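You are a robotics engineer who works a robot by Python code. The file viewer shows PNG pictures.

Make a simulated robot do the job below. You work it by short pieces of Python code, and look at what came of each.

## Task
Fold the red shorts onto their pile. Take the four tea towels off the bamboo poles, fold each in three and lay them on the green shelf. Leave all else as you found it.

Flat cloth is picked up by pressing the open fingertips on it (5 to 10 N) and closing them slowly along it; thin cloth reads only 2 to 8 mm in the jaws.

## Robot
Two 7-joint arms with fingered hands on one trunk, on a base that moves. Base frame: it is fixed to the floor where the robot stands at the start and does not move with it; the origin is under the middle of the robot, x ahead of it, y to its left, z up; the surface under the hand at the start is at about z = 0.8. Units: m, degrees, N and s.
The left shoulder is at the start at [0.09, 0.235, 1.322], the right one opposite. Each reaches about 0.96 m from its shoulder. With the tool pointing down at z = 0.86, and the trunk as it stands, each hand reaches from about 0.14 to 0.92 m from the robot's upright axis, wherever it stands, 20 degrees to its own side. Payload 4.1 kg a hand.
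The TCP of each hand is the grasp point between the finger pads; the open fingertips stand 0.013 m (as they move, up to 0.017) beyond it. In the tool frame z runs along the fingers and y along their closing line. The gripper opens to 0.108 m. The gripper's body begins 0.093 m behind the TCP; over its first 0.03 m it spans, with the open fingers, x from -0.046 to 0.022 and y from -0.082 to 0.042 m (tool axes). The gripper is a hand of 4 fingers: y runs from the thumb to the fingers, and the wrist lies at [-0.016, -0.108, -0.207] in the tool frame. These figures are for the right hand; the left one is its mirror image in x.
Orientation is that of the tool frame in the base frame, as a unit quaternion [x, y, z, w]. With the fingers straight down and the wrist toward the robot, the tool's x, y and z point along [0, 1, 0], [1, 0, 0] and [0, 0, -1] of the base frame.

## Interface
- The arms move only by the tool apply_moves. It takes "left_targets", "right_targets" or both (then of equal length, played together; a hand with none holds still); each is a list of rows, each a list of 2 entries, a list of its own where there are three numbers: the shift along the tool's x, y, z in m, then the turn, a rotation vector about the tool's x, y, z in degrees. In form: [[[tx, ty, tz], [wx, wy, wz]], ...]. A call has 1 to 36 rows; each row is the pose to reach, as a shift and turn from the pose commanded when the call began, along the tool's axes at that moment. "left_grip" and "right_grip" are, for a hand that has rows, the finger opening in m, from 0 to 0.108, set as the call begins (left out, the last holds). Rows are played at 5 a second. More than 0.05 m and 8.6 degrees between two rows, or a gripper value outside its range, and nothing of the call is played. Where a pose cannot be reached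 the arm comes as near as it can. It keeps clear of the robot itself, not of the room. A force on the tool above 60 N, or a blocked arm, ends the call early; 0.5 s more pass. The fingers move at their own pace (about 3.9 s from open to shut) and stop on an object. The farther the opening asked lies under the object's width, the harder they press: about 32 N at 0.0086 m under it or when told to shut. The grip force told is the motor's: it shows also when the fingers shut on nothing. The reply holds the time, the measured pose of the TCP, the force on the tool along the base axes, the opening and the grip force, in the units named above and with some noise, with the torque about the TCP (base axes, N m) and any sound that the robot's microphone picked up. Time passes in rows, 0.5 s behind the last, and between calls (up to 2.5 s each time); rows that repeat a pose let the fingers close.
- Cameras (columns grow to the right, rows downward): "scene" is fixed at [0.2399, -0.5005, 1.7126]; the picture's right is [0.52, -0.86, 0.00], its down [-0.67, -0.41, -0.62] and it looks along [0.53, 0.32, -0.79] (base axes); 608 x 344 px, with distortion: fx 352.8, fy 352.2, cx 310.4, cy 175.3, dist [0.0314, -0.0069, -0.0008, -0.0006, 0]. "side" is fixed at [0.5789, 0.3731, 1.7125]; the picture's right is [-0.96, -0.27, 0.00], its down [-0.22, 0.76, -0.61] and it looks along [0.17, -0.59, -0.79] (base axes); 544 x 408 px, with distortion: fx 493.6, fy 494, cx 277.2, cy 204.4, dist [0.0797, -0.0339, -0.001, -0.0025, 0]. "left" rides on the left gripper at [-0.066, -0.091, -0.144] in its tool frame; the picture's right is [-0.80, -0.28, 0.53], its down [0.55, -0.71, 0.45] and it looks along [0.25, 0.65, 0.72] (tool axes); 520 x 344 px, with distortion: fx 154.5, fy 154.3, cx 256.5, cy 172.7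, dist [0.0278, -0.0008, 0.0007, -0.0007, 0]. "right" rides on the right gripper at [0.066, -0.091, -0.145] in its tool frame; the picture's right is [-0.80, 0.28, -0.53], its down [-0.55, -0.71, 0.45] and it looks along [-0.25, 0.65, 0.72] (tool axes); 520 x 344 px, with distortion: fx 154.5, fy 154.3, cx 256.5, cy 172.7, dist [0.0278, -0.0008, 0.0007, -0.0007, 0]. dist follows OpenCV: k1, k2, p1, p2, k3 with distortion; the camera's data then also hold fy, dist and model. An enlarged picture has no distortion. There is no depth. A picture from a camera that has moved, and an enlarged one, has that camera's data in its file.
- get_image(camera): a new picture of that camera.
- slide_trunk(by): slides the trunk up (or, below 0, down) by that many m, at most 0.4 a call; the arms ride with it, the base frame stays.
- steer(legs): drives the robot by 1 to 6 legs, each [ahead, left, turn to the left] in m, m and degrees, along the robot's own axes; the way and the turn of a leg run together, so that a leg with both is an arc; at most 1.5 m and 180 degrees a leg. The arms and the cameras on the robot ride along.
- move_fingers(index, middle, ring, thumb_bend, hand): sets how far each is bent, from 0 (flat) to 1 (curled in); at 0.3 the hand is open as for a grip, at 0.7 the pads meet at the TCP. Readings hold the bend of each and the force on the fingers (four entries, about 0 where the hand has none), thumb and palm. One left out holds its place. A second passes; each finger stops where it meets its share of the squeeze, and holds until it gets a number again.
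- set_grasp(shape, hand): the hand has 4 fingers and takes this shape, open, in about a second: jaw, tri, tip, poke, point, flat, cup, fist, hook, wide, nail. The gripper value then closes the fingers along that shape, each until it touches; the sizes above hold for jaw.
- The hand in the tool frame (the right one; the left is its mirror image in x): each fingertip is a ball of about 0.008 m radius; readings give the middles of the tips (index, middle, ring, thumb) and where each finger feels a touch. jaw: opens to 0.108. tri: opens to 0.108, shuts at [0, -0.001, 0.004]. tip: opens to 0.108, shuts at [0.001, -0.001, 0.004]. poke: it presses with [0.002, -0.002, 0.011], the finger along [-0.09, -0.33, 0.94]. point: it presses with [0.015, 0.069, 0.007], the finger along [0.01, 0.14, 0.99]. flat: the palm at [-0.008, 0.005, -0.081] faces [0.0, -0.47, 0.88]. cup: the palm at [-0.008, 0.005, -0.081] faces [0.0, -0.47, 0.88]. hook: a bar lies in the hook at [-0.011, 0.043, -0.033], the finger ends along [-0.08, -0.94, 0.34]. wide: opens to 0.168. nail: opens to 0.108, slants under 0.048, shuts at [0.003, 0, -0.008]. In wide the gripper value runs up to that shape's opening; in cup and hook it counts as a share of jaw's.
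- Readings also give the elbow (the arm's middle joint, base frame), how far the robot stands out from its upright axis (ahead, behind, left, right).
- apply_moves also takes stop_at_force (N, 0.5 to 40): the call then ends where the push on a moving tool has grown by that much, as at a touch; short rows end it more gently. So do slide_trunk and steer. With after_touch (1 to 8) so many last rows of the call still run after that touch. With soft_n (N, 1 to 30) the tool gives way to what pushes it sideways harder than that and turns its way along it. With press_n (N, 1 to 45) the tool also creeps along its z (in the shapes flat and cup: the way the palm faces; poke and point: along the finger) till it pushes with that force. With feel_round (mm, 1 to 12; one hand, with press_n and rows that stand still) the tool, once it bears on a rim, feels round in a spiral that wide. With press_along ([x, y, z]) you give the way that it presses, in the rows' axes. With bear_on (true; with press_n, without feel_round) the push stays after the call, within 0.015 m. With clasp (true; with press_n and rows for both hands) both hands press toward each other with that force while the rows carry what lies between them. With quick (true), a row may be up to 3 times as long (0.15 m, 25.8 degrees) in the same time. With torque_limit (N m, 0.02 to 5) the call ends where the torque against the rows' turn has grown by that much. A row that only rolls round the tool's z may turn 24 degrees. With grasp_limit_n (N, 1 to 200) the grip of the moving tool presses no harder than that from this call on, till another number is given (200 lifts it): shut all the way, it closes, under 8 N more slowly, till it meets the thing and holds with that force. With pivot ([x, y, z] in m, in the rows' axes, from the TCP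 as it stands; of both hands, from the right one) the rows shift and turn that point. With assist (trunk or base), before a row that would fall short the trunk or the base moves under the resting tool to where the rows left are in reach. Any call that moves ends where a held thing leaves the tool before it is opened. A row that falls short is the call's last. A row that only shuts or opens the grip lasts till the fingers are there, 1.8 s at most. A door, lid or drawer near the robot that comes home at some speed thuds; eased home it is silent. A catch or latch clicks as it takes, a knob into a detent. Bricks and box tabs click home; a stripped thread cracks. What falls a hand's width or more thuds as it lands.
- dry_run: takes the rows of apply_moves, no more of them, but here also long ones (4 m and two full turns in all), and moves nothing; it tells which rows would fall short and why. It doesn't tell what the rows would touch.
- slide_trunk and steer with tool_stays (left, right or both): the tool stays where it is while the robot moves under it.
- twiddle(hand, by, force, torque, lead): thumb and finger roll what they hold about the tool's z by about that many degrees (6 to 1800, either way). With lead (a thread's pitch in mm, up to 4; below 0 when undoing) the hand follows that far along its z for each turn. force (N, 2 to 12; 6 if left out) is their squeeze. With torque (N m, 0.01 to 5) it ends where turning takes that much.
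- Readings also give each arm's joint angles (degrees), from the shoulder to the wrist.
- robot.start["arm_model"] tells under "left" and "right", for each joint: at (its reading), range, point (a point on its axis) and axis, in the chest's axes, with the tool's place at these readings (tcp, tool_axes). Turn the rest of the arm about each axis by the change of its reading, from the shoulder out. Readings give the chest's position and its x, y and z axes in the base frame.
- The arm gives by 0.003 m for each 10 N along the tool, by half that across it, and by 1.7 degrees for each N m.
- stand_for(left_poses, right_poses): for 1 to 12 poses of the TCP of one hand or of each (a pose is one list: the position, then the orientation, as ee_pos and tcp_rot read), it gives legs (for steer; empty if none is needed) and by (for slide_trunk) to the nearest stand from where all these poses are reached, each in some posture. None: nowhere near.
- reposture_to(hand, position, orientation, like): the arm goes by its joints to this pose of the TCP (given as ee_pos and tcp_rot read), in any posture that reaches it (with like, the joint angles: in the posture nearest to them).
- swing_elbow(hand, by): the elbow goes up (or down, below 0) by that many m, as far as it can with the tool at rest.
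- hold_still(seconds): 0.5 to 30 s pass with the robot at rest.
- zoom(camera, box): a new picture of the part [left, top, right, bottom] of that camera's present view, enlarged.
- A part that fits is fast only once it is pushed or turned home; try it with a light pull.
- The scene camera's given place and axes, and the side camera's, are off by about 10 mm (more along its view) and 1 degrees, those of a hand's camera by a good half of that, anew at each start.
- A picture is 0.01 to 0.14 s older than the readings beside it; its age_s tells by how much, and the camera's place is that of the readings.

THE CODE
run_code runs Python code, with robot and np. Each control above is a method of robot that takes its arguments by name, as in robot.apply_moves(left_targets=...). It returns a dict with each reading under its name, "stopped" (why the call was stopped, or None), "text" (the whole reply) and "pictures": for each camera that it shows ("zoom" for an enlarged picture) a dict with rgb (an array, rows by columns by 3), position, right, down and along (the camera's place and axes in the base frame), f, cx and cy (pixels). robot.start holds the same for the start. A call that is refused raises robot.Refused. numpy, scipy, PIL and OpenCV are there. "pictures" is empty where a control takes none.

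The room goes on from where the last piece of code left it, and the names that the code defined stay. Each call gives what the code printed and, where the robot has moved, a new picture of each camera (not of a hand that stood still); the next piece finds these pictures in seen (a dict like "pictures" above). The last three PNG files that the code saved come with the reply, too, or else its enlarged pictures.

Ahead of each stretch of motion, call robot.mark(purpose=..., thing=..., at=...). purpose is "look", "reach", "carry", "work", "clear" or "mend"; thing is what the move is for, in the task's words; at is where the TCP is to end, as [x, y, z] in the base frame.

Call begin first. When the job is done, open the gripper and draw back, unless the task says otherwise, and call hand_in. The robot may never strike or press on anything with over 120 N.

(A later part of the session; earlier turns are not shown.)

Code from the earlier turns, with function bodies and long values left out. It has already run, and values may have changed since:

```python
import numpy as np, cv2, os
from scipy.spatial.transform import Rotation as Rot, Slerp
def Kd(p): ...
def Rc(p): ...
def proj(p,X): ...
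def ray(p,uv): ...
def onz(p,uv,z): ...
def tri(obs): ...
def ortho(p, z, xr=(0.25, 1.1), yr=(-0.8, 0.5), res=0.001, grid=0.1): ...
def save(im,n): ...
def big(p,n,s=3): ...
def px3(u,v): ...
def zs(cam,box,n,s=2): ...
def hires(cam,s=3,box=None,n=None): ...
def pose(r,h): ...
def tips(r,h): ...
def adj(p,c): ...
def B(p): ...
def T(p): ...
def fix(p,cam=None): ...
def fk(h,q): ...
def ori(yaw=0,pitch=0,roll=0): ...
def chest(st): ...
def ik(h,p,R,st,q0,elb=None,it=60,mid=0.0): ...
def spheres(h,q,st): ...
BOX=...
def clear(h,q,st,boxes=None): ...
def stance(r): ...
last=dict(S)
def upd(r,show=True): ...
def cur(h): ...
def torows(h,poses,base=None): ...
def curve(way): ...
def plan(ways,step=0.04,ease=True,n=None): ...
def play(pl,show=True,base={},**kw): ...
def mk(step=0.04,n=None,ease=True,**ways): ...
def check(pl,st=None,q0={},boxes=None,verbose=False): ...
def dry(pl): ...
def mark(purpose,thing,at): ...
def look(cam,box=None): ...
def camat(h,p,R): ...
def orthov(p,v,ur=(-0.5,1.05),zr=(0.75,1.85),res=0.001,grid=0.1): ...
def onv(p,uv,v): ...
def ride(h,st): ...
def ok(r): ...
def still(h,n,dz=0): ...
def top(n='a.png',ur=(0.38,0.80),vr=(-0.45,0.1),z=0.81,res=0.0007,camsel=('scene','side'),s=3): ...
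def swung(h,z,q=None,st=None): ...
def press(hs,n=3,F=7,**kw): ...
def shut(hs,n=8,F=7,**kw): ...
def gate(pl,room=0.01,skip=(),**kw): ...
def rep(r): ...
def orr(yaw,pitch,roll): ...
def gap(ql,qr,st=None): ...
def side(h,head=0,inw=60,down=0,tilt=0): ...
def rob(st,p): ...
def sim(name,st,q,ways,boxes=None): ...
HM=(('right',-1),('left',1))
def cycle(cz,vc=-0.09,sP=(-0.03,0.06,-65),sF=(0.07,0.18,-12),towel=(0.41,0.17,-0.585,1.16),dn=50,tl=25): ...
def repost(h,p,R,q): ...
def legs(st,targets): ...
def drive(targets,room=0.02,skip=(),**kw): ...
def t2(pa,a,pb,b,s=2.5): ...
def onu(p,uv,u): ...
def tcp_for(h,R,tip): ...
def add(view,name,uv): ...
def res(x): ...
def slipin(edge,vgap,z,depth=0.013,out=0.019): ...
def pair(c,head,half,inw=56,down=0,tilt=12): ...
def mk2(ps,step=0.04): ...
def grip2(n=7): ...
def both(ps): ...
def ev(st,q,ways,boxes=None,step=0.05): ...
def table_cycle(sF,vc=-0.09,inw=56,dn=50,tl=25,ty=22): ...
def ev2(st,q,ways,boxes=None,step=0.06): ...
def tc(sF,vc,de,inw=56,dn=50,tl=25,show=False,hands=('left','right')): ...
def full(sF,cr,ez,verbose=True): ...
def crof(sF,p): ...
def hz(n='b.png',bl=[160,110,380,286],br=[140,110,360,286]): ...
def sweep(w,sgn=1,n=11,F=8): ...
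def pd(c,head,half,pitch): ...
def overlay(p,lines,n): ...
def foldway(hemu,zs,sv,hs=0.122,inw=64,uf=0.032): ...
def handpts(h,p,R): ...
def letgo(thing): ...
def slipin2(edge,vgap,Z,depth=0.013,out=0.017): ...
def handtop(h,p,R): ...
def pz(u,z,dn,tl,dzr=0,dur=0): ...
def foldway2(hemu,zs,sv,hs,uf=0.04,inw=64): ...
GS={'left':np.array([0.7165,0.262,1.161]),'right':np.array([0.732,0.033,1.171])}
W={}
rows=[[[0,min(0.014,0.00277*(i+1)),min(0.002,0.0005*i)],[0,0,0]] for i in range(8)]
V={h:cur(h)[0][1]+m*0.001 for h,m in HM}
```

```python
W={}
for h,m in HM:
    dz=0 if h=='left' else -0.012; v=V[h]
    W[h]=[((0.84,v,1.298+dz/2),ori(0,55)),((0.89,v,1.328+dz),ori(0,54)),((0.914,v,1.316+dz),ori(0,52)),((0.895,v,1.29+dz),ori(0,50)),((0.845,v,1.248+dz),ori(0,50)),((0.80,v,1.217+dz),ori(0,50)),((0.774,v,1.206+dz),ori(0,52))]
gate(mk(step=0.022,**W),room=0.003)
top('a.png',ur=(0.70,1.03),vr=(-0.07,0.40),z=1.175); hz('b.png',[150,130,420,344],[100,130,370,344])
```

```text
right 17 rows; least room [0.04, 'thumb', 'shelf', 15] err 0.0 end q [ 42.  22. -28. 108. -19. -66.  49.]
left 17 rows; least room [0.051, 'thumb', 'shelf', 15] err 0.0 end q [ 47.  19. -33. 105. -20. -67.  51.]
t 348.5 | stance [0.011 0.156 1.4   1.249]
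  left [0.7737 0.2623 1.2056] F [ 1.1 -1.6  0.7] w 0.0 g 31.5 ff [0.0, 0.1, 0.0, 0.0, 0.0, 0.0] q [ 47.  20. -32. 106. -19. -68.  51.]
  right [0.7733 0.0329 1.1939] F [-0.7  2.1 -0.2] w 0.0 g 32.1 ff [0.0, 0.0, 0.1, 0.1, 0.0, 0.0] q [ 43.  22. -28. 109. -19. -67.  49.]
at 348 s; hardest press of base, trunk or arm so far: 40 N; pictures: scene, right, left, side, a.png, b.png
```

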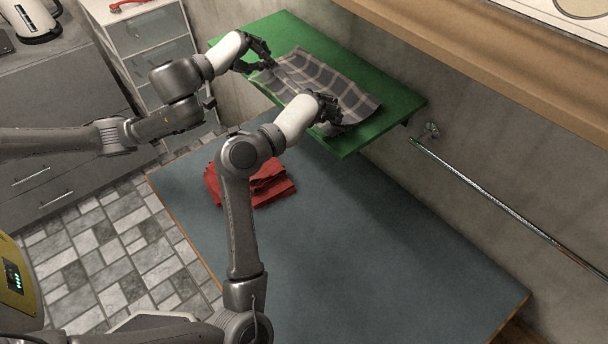

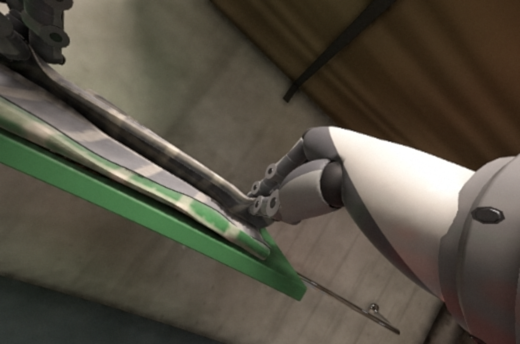

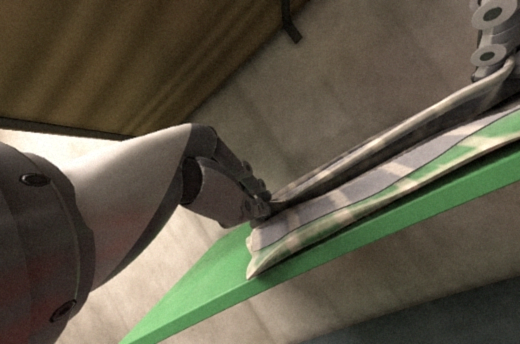

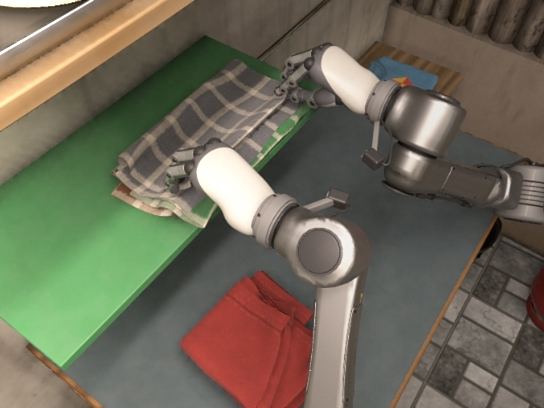

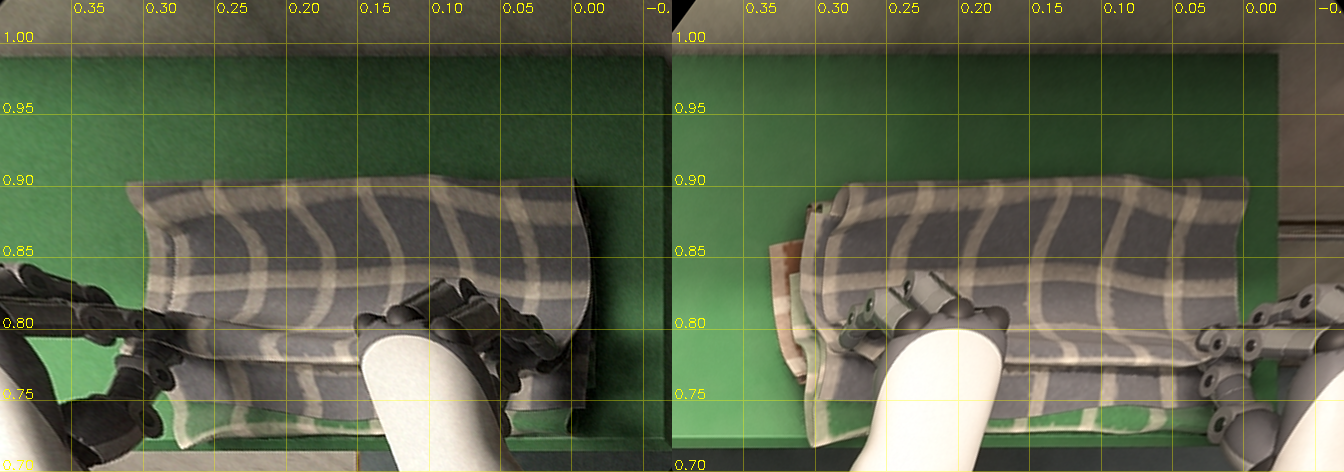

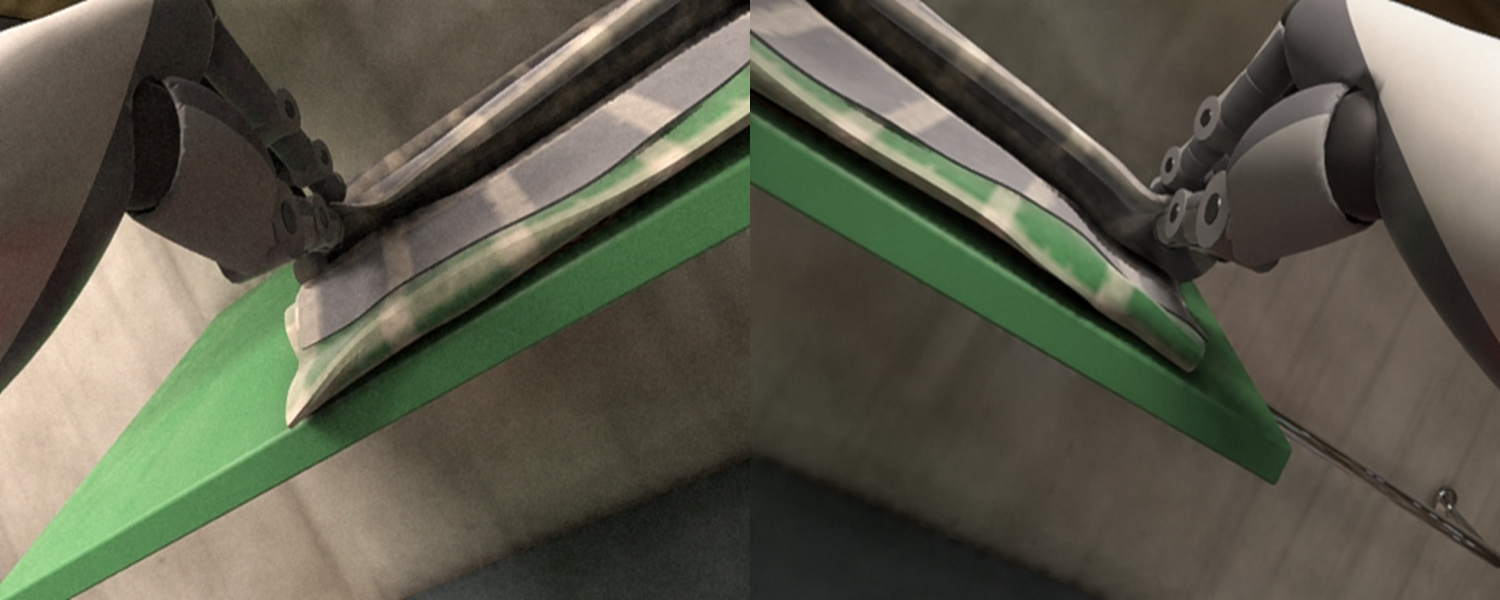

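```python
st=stance(last)
mark('clear','grey tea towel',(0.66,0.30,1.395))
pl={}
for h,m in HM:
    p,R=cur(h)
    pl[h]=[(p+np.array([du,0,dz]),R) for du,dz in [(0.0015,0.002),(0.003,0.0045),(0.003,0.007),(0.001,0.010),(-0.005,0.014),(-0.016,0.019),(-0.034,0.027),(-0.058,0.040)]]
end=pair(rob(st,(0.65,0,1.40)),st[2],0.15,54,0,5)
rest=plan({h:[pl[h][-1],((0.675,end[h][0][1]-m*0.015,1.31),Slerp([0,1],Rot.concatenate([pl[h][-1][1],end[h][1]]))(0.45)),end[h]] for h,m in HM},0.043,ease=False)
for h in pl: pl[h]+=rest[h]
gate(pl,room=0.003,left_grip=0.036,right_grip=0.036)
top('a.png',ur=(0.70,1.03),vr=(-0.07,0.40),z=1.175)
```

```text
right 20 rows; least room [0.042, 'thumb', 'shelf', 0] err 0.0 end q [ 57.  -1.  12. 129.   9. -96.  83.]
left 20 rows; least room [0.052, 'thumb', 'shelf', 0] err 0.0 end q [ 57.   1.  10. 129.   9. -95.  85.]
t 353.0 | stance [0.011 0.156 1.4   1.249]
  left [0.6568 0.3222 1.3995] F [ 0.  -0.3 -2.4] w 0.0369 g 0.1 ff [0.0, 0.0, 0.1, 0.0, 0.0, 0.0] q [ 53.  13.   2. 131.  14. -91.  98.]
  right [0.6635 0.0218 1.4003] F [ 0.7  2.7 -3.7] w 0.0379 g 0.1 ff [0.1, 0.0, 0.0, 0.0, 0.0, 0.0] q [ 54.  12.   2. 131.  14. -92.  98.]
at 353 s; hardest press of base, trunk or arm so far: 40 N; pictures: scene, right, left, side, a.png
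```

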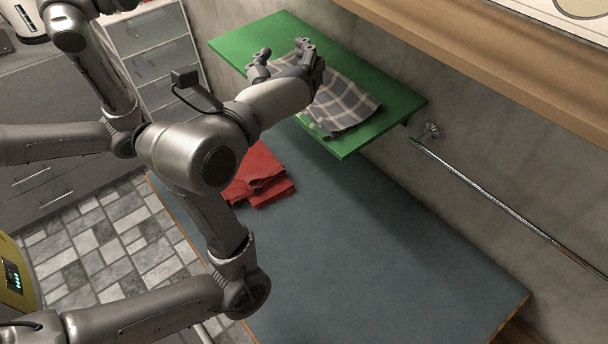

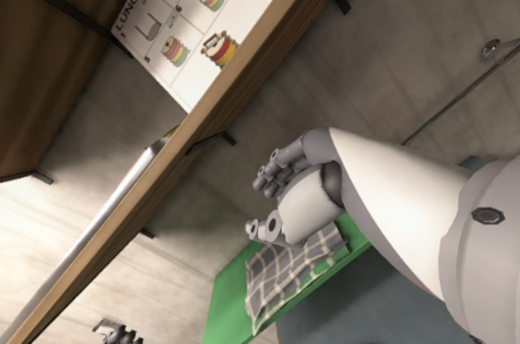

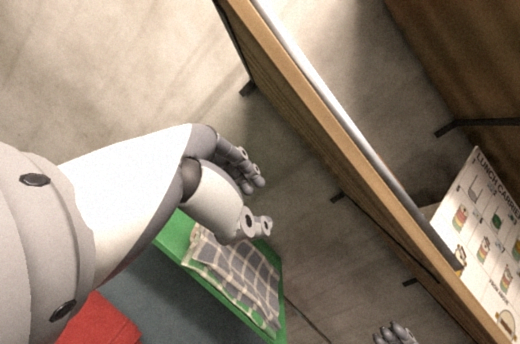

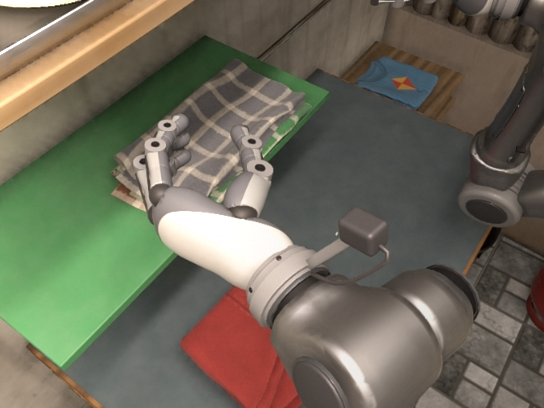

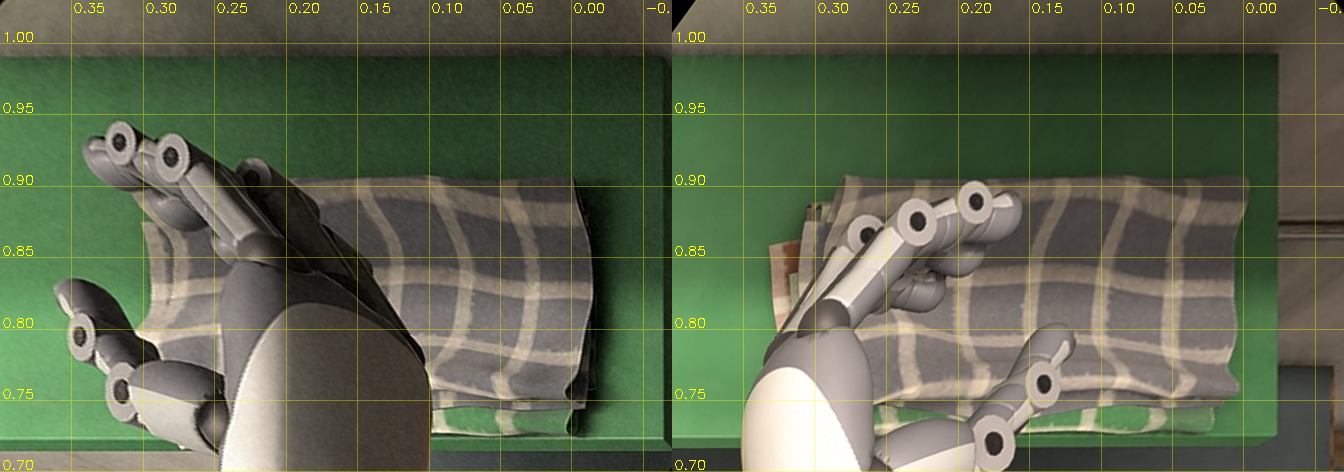

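```python
st=stance(last)
BOX['rod2L']=([0.466,-0.92,1.474],[0.482,-0.728,1.486]); bxs=list(BOX)
for P in [(0.03,0.10,-73),(0.04,0.10,-76),(0.04,0.12,-70)]:
    P4=P+(st[3],); q={h:np.array(last[h+'_joint angles']) for h,m in HM}
    q,M=ev2(P4,q,both([pair((0.283,-0.688,1.425),-90,0.143,54,0,5),pair((0.283,-0.745,1.425),-90,0.112,54,0,5)]),bxs); print(P,'grasp',M,{h:np.round(q[h]) for h in q})
    q,M=ev2(P4,q,both([pair((0.28,-0.62,1.43),-90,0.122,58,0,10),pair((0.245,-0.50,1.44),-84,0.123,62,-12,8),pair(rob(P4,(0.54,0,1.455)),P[2],0.123,64,-30,4)]),bxs); print('   pull',M,{h:np.round(q[h]) for h in q},rob(P4,(0.54,0,1.455)))
```

```text
(0.03, 0.1, -73) grasp {'left': ((0.101, 'wrist', 'upshelf'), 0.0, (24, 4), 1.22), 'right': ((0.058, 'fore', 'pole1'), 0.0, (17, 4), 1.13)} {'right': array([ 67.,   9.,  -5.,  86., -10., -66., 109.]), 'left': array([ 78.,  17.,   5.,  61.,  46., -52.,  66.])}
   pull {'left': ((0.104, 'wrist', 'upshelf'), 0.013, (2, 4), 1.02), 'right': ((0.095, 'fore', 'pole1'), 0.012, (2, 4), 1.02)} {'right': array([ 46.,  12.,   1., 142.,  20., -68.,  89.]), 'left': array([ 47.,   8.,   3., 142.,  20., -71.,  84.])} [ 0.1879 -0.4164  1.455 ]
(0.04, 0.1, -76) grasp {'left': ((0.102, 'wrist', 'upshelf'), 0.0, (23, 4), 1.2), 'right': ((0.061, 'fore', 'pole1'), 0.0, (18, 4), 1.14)} {'right': array([ 68.,   7.,  -6.,  84., -10., -64., 109.]), 'left': array([ 75.,  18.,   7.,  66.,  43., -55.,  69.])}
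   pull {'left': ((0.104, 'wrist', 'upshelf'), 0.013, (2, 4), 1.02), 'right': ((0.097, 'fore', 'pole1'), 0.012, (2, 4), 1.02)} {'right': array([ 46.,  13.,   1., 142.,  20., -68.,  89.]), 'left': array([ 47.,   8.,   3., 142.,  20., -71.,  84.])} [ 0.1706 -0.424   1.455 ]
(0.04, 0.12, -70) grasp {'left': ((0.103, 'wrist', 'upshelf'), 0.0, (24, 4), 1.26), 'right': ((0.061, 'fore', 'pole1'), 0.0, (17, 4), 1.13)} {'right': array([ 66.,  12.,  -2.,  86.,  -9., -65., 106.]), 'left': array([ 84.,  14.,   2.,  48.,  50., -46.,  62.])}
   pull {'left': ((0.103, 'wrist', 'upshelf'), 0.013, (2, 4), 1.02), 'right': ((0.099, 'fore', 'pole1'), 0.013, (2, 4), 1.02)} {'right': array([ 46.,  12.,   2., 142.,  20., -68.,  88.]), 'left': array([ 47.,   9.,   2., 142.,  20., -70.,  86.])} [ 0.2247 -0.3874  1.455 ]
at 353 s; hardest press of base, trunk or arm so far: 40 N; pictures: none, as the robot has not moved
```

```python
mark('reach','teal tea towel',(0.34,-0.48,1.40))
drive([(0.03,0.11,-75)],room=0.02)
pL=fix(hires('left',4,[200,30,480,290]),'left'); pR=fix(hires('right',4,[40,30,320,290]),'right')
save(pL['rgb'],'a.png'); save(pR['rgb'],'b.png')
save(np.hstack([orthov(p,-0.754,(0.05,0.55),(1.22,1.56),0.0007,0.05) for p in (pL,pR)]),'c.png')
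```

```text
drive: least room (np.float64(0.063), 'palm', 'upshelf', 'left')
t 356.9 | stance [  0.026   0.104 -76.7     1.249]
  left [ 0.3229 -0.493   1.3994] F [ 0.4  0.9 -0.1] w 0.0369 g 0.2 ff [0.0, 0.0, 0.0, 0.0, 0.0, 0.0] q [ 53.  12.   2. 131.  14. -91.  98.]
  right [ 0.0312 -0.5631  1.3999] F [ 2.2  0.6 -2.7] w 0.0379 g 0.2 ff [0.0, 0.1, 0.0, 0.1, 0.1, 0.1] q [ 54.  12.   2. 131.  14. -92.  98.]
at 357 s; hardest press of base, trunk or arm so far: 40 N; pictures: scene, right, left, side, a.png, b.png, c.png
```

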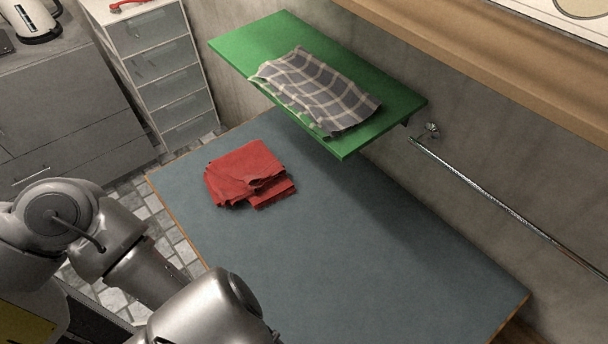

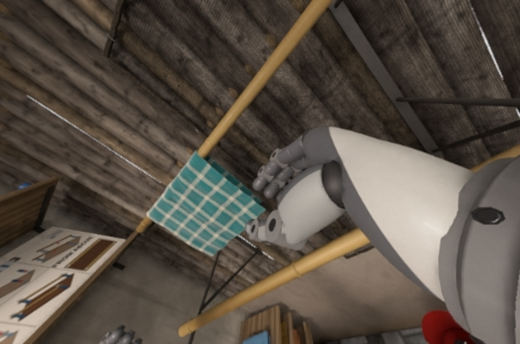

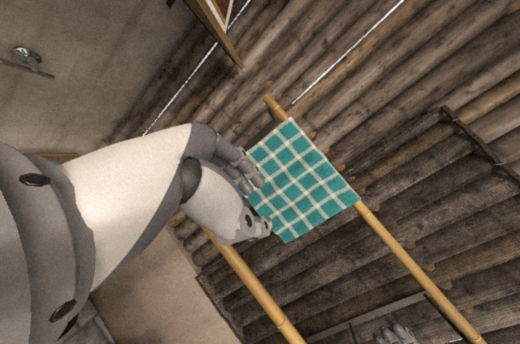

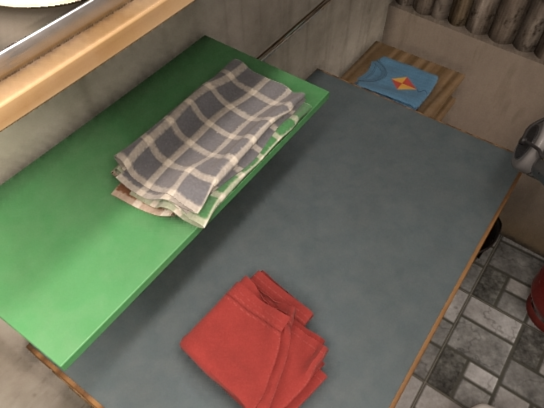

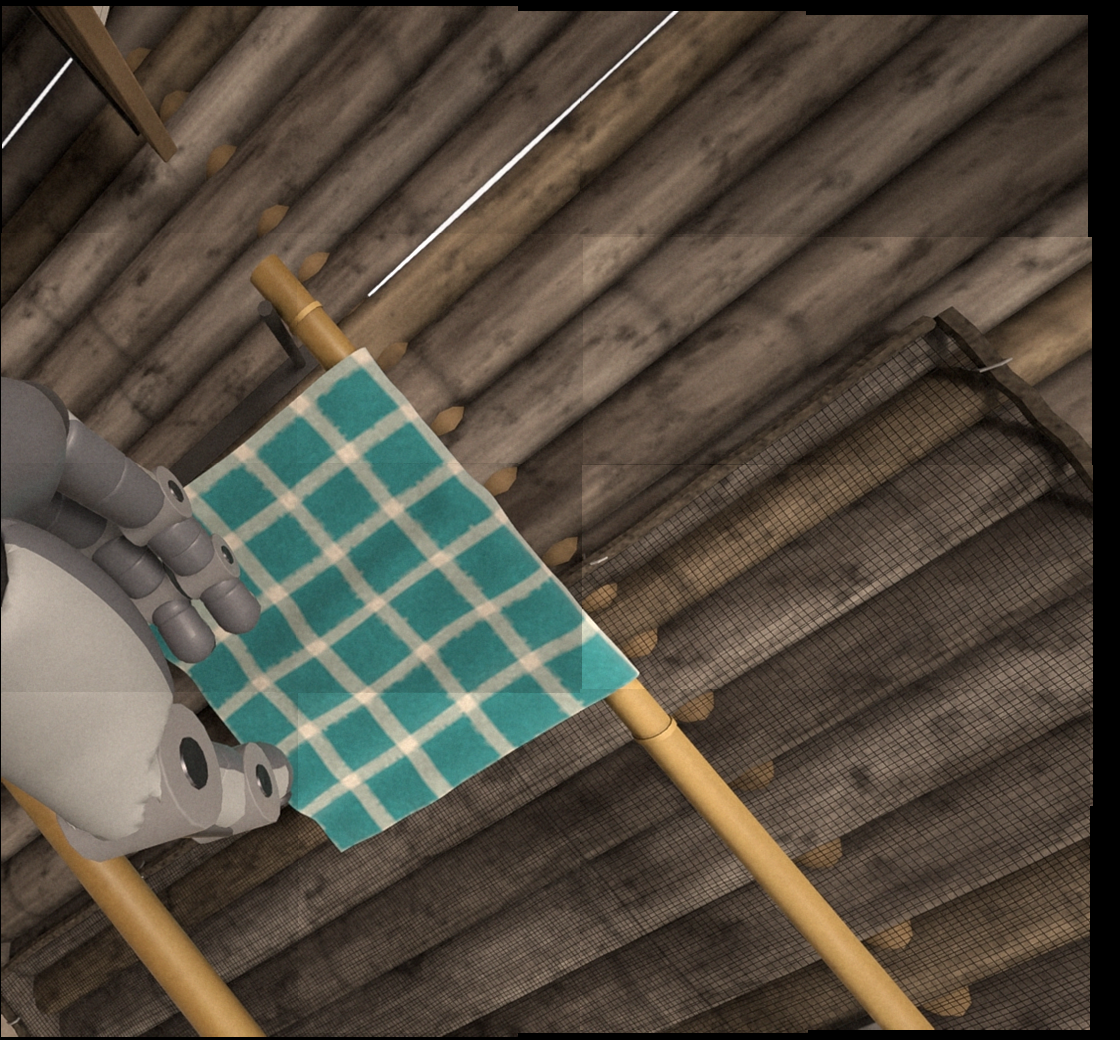

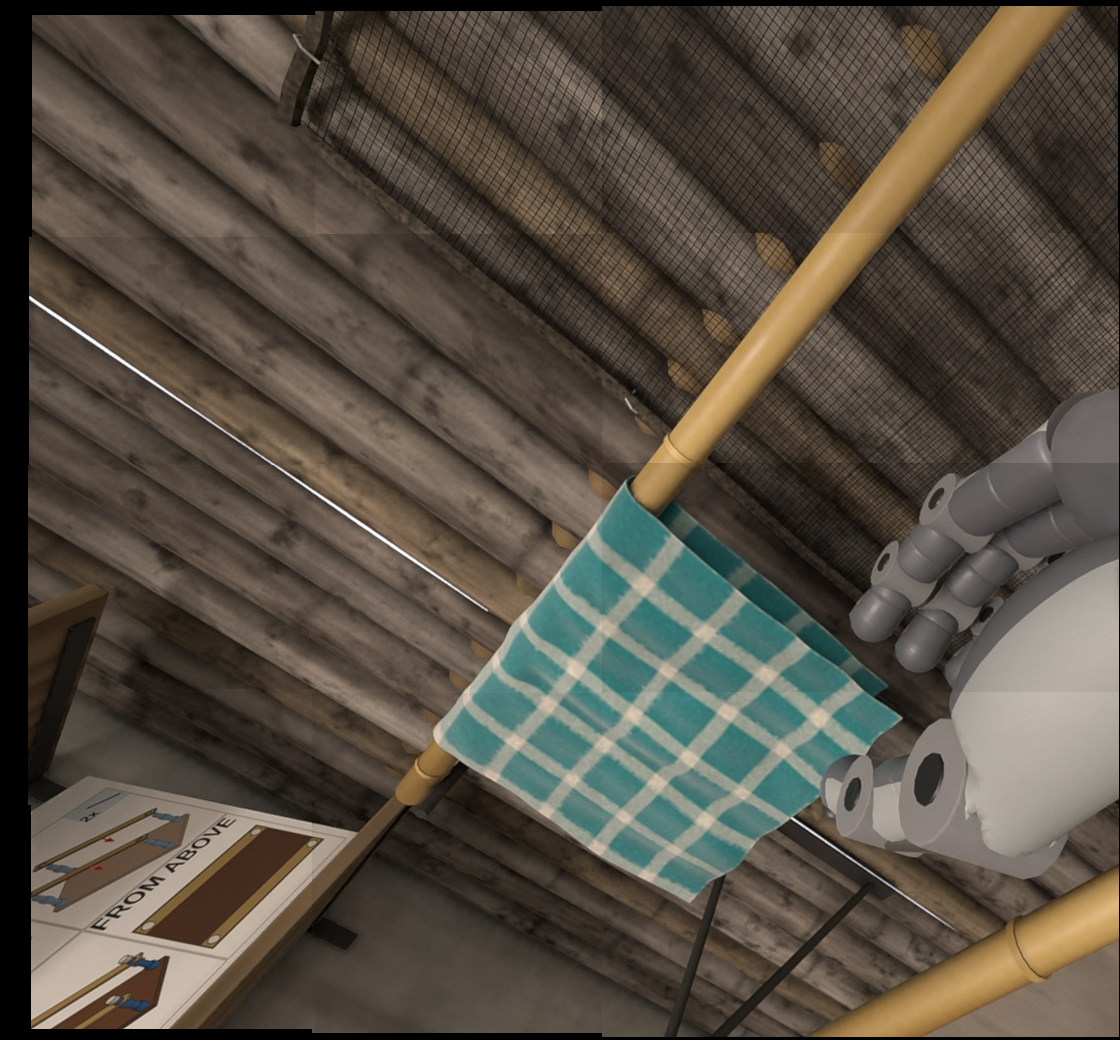

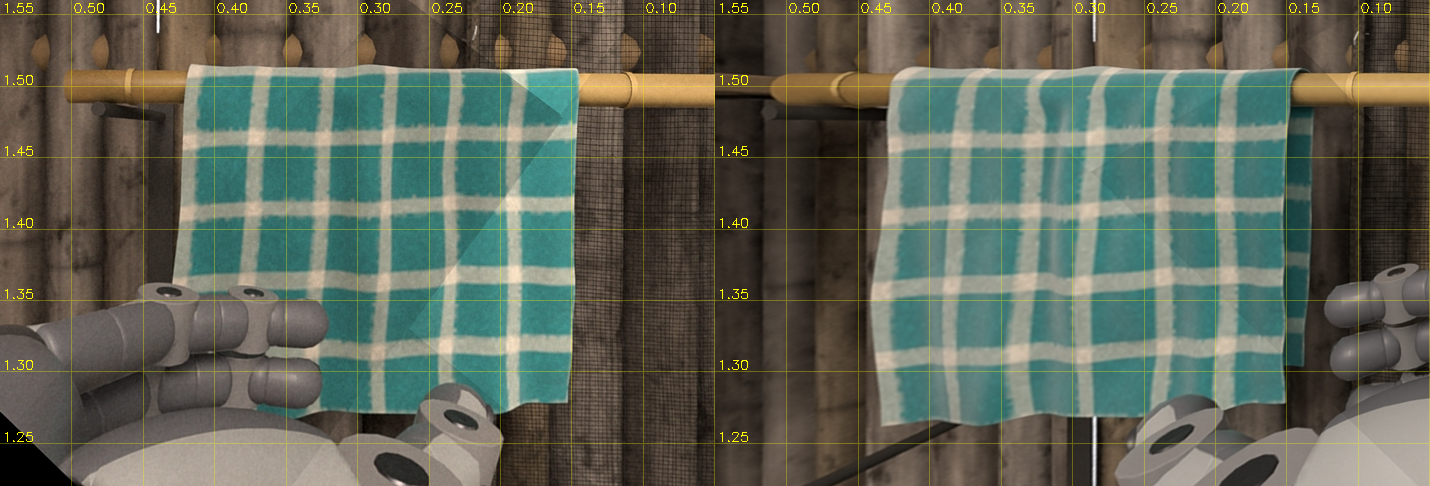

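```python
BOX['rod2L']=([0.47,-0.92,1.475],[0.486,-0.725,1.489]); bxs=list(BOX)
ZG={'left':1.418,'right':1.426}; edge={'left':0.425,'right':0.150}
RS={h:side(h,-90,54,0,7) for h,m in HM}
mark('reach','teal tea towel',(0.40,-0.74,1.418))
W={h:[(tcp_for(h,RS[h],(edge[h]+m*0.018,-0.71,ZG[h])),RS[h])] for h,m in HM}
gate(mk(step=0.04,**W),room=0.012)
pL=fix(hires('left',3,[170,40,520,344]),'left'); pR=fix(hires('right',3,[0,40,350,344]),'right')
save(pL['rgb'],'a.png'); save(pR['rgb'],'b.png')
```

```text
right 7 rows; least room [0.065, 'knuckle', 'pole2', 6] err 0.0 end q [ 65.   6.  -8.  96. -10. -74. 106.]
left 7 rows; least room [0.046, 'knuckle', 'rod2L', 6] err 0.0 end q [ 68.  24.  10.  78.  46. -63.  69.]
t 359.5 | stance [  0.027   0.103 -76.7     1.25 ]
  left [ 0.4313 -0.687   1.4166] F [-0.1  3.5 -0.7] w 0.0369 g 0.1 ff [0.0, 0.0, 0.0, 0.0, 0.0, 0.0] q [ 68.  24.  11.  80.  46. -63.  69.]
  right [ 0.1436 -0.6878  1.4242] F [ 0.8  0.8 -1.8] w 0.0379 g 0.1 ff [0.0, 0.0, 0.0, 0.1, 0.0, 0.0] q [ 66.  11. -14.  98.  -7. -75. 112.]
at 360 s; hardest press of base, trunk or arm so far: 40 N; pictures: scene, right, left, side, a.png, b.png
```

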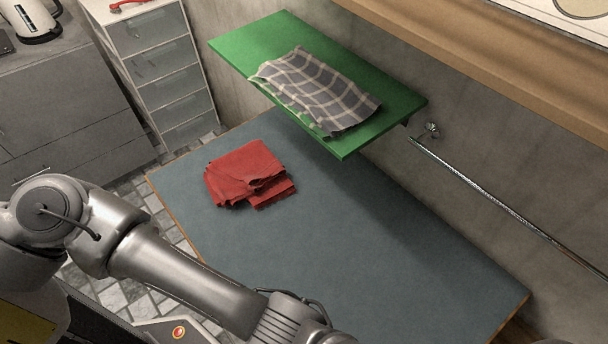

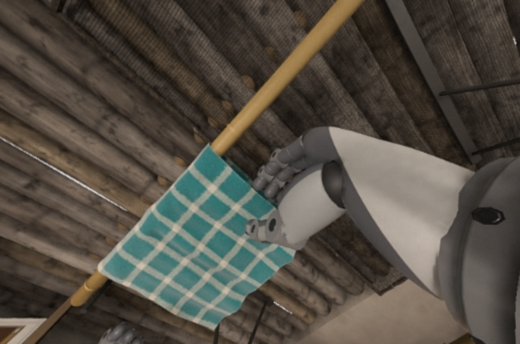

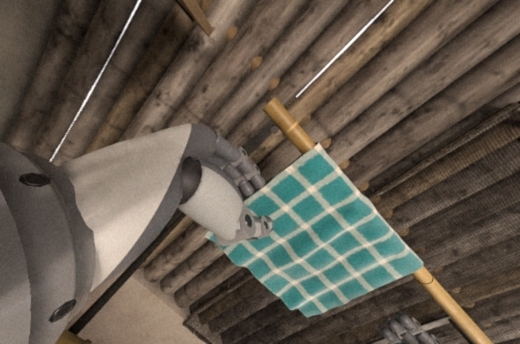

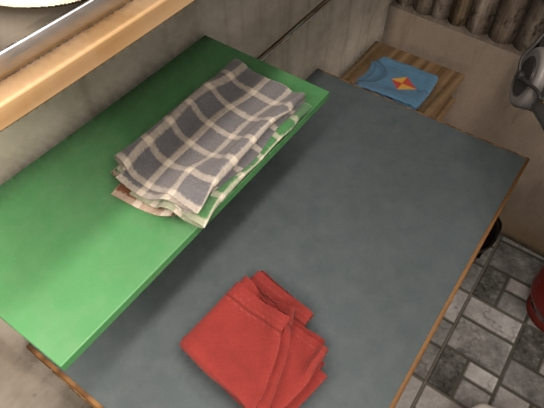

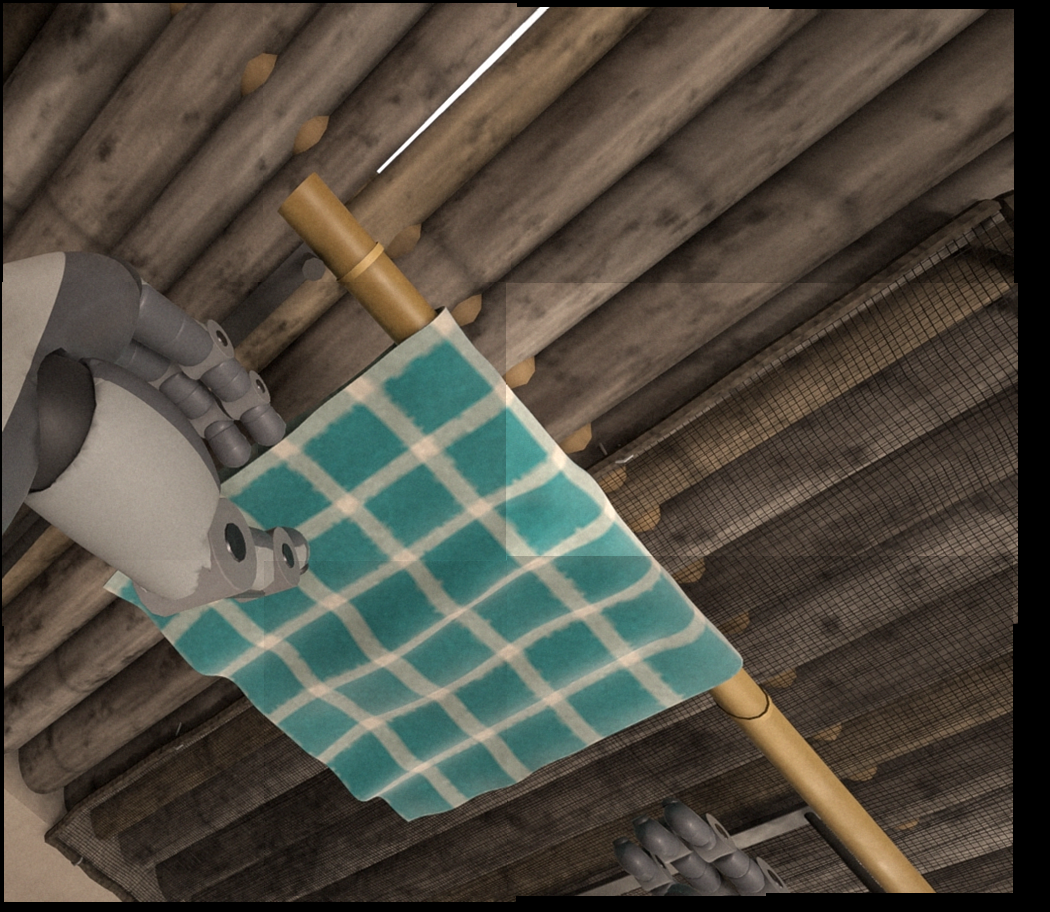

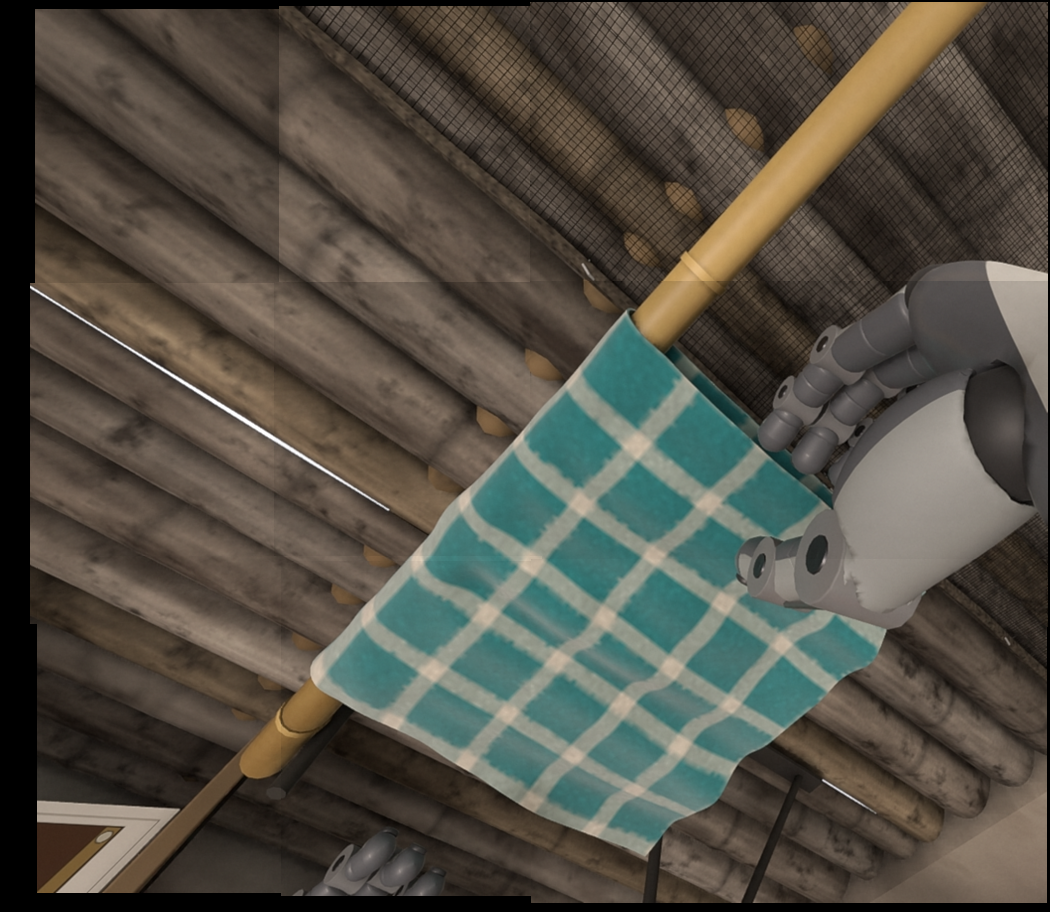

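```python
for n,a,b in [('L1',(352,383),(388,727)),('L2',(277,445),(460,770)),('R1',(675,704),(692,383)),('R2',(593,740),(760,450)),('R3',(520,778),(822,508)),('cL1',(425,448),(433,672)),('cL2',(348,505),(510,712)),('cR1',(630,660),(638,445)),('cR2',(548,700),(710,502)),('rod',(313,269),(276,793)),('hem L',(104,585),(650,855))]:
    X,e=t2(pL,a,pR,b,1); print(n,X.round(4),np.round(e,2))
print('back',onv(pR,np.array([[700,375],[760,428]],float),-0.78).round(3).tolist(),onv(pL,np.array([[345,382],[290,428]],float),-0.78).round(3).tolist())
```

```text
L1 [ 0.4219 -0.7476  1.4595] [1.9 1.5]
L2 [ 0.4234 -0.7452  1.4104] [2.6 2.2]
R1 [ 0.1482 -0.7513  1.468 ] [0.1 0.1]
R2 [ 0.1514 -0.7512  1.418 ] [1.  1.2]
R3 [ 0.1532 -0.7498  1.3678] [3.3 3.8]
cL1 [ 0.3718 -0.7478  1.4632] [2.6 2.3]
cL2 [ 0.372  -0.7487  1.4133] [2.3 2. ]
cR1 [ 0.1911 -0.7517  1.4663] [0.2 0.2]
cR2 [ 0.192  -0.753   1.4157] [1.7 1.9]
rod [ 0.4749 -0.7315  1.482 ] [2.7 2.1]
hem L [ 0.4251 -0.7514  1.264 ] [6.3 5.8]
back [[0.149, -0.78, 1.464], [0.149, -0.78, 1.418]] [[0.416, -0.78, 1.454], [0.416, -0.78, 1.413]]
at 360 s; hardest press of base, trunk or arm so far: 40 N; pictures: none, as the robot has not moved
```

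```python
def slipin3(edge,VG,Z,depth=0.014,out=0.017):
    ways={}
    for h,m in HM:
        z=Z[h]; vgap=VG[h]
        a=tcp_for(h,RS[h],(edge[h]+m*out,vgap+0.008,z)); b=tcp_for(h,RS[h],(edge[h]+m*(out-0.007),vgap,z)); c=tcp_for(h,RS[h],(edge[h]-m*depth,vgap,z))
        ways[h]=[(a,RS[h]),(b,RS[h]),(c,RS[h])]
    return mk(step=0.016,**ways),ways['left'][-1][0]
BOX['pole2']=([-0.30,-0.78,1.484],[0.505,-0.746,1.512])
pl,at=slipin3({'left':0.4235,'right':0.151},{'left':-0.7595,'right':-0.764},ZG)
mark('reach','teal tea towel',at)
gate(pl,room=0.010)
for h,m in HM: print(h,T(tips(last,h)).round(3))
hz('b.png',[190,100,390,260],[130,100,330,260])
```

```text
right 7 rows; least room [0.03, 'knuckle', 'pole2', 4] err 0.0 end q [ 70.  10. -14.  82.  -8. -64. 115.]
left 7 rows; least room [0.027, 'knuckle', 'rod2L', 4] err 0.0 end q [ 73.  20.   8.  68.  44. -56.  67.]
t 362.0 | stance [  0.026   0.102 -76.7     1.249]
  left [ 0.395  -0.7365  1.4156] F [2.2 1.7 0.4] w 0.0369 g 0.1 ff [0.0, 0.0, 0.1, 0.0, 0.1, 0.0] q [ 73.  20.   8.  69.  44. -57.  67.]
  right [ 0.1764 -0.7408  1.4249] F [ 0.7  0.4 -2.5] w 0.0379 g 0.0 ff [0.0, 0.0, 0.1, 0.0, 0.0, 0.0] q [ 71.  13. -17.  83.  -6. -65. 118.]
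right [[ 0.166 -0.764  1.435]
 [ 0.163 -0.764  1.416]
 [ 0.158 -0.761  1.399]
 [ 0.194 -0.721  1.42 ]]
left [[ 0.406 -0.76   1.426]
 [ 0.409 -0.76   1.408]
 [ 0.414 -0.757  1.39 ]
 [ 0.377 -0.718  1.411]]
at 362 s; hardest press of base, trunk or arm so far: 40 N; pictures: scene, right, left, side, b.png
```

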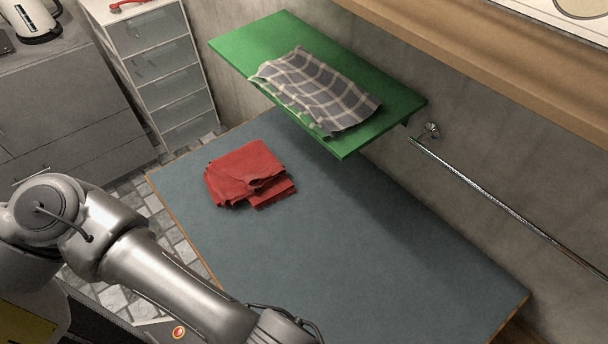

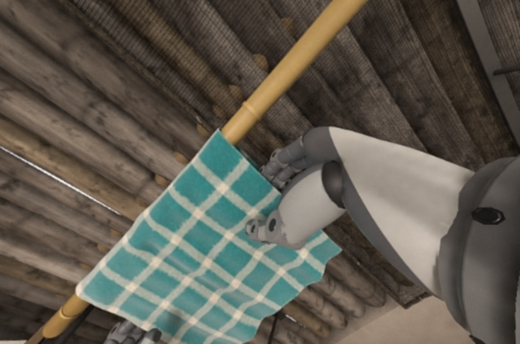

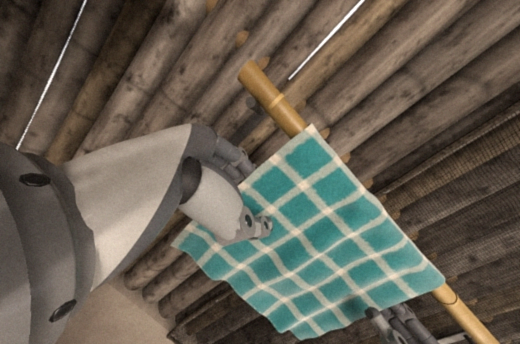

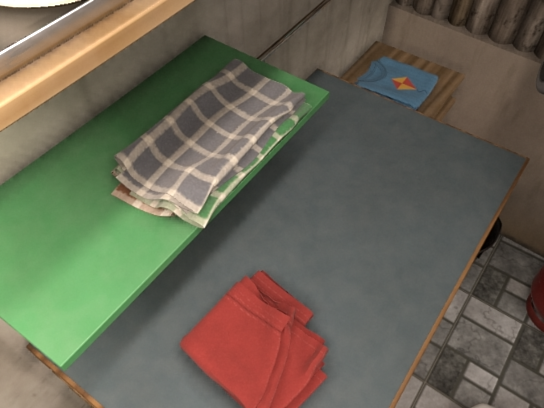

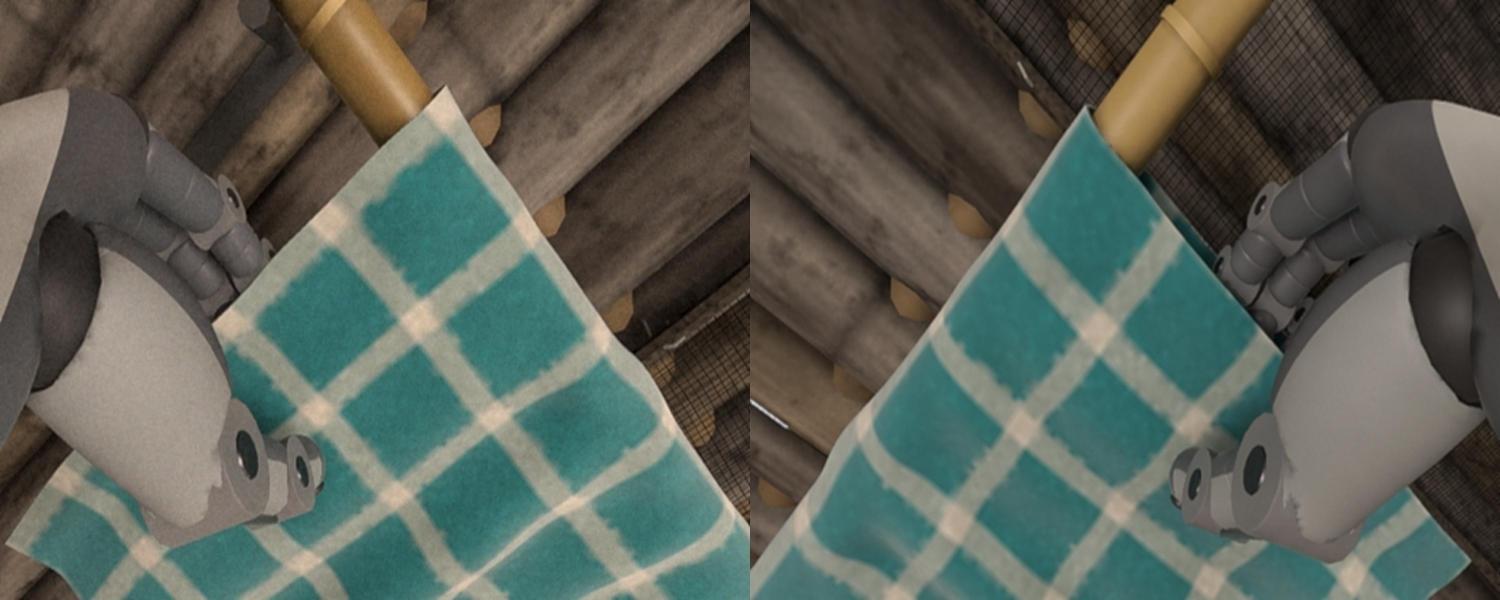

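```python
grip2(6)
st=stance(last); uc=(cur('left')[0][0]+cur('right')[0][0])/2
CP=rob(st,(0.605,0,1.405)); print(CP)
mark('carry','teal tea towel',CP+[0.12,0.03,0])
gate(mk2([pair((uc-0.002,-0.665,1.422),-90,0.117,57,0,11),pair((uc-0.045,-0.565,1.42),-85,0.1205,60,-2,14),pair(CP,st[2],0.1205,62,-8,14)],0.03),room=0.010)
save(np.hstack([cv2.resize(look(h)['rgb'],None,fx=1.7,fy=1.7,interpolation=cv2.INTER_CUBIC) for h in('left','right')]),'c.png')
```

```text
t 365.5 | stance [  0.026   0.102 -76.7     1.249]
  left [ 0.3949 -0.7363  1.4159] F [2. 3. 2.] w 0.0 g 31.8 ff [0.0, 0.0, 0.0, 0.0, 0.0, 0.0] q [ 73.  21.   8.  69.  44. -57.  67.]
  right [ 0.1762 -0.7408  1.4249] F [ 0.9  0.5 -2. ] w 0.0 g 32.4 ff [0.1, 0.0, 0.1, 0.0, 0.0, 0.2] q [ 71.  13. -17.  83.  -6. -65. 118.]
[ 0.1655 -0.4866  1.405 ]
left 12 rows; least room [0.027, 'knuckle', 'rod2L', 0] err 0.0 end q [ 52.  16.  -1. 136.  21. -90.  93.]
right 12 rows; least room [0.036, 'knuckle', 'pole2', 0] err 0.0 end q [ 51.  24.  -4. 137.  24. -86. 100.]
t 369.8 | stance [  0.025   0.104 -76.7     1.25 ]
  left [ 0.2819 -0.4588  1.4045] F [-0.8  0.2 -0.2] w 0.0 g 32.2 ff [0.1, 0.0, 0.1, 0.0, 0.0, 0.0] q [ 52.  16.  -0. 137.  22. -90.  93.]
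  right [ 0.0485 -0.5143  1.4043] F [ 2.  -0.3 -2.2] w 0.0 g 31.8 ff [0.0, 0.1, 0.0, 0.0, 0.0, 0.1] q [ 51.  24.  -5. 137.  23. -86. 100.]
at 371 s; hardest press of base, trunk or arm so far: 40 N; pictures: scene, right, left, side, c.png
```

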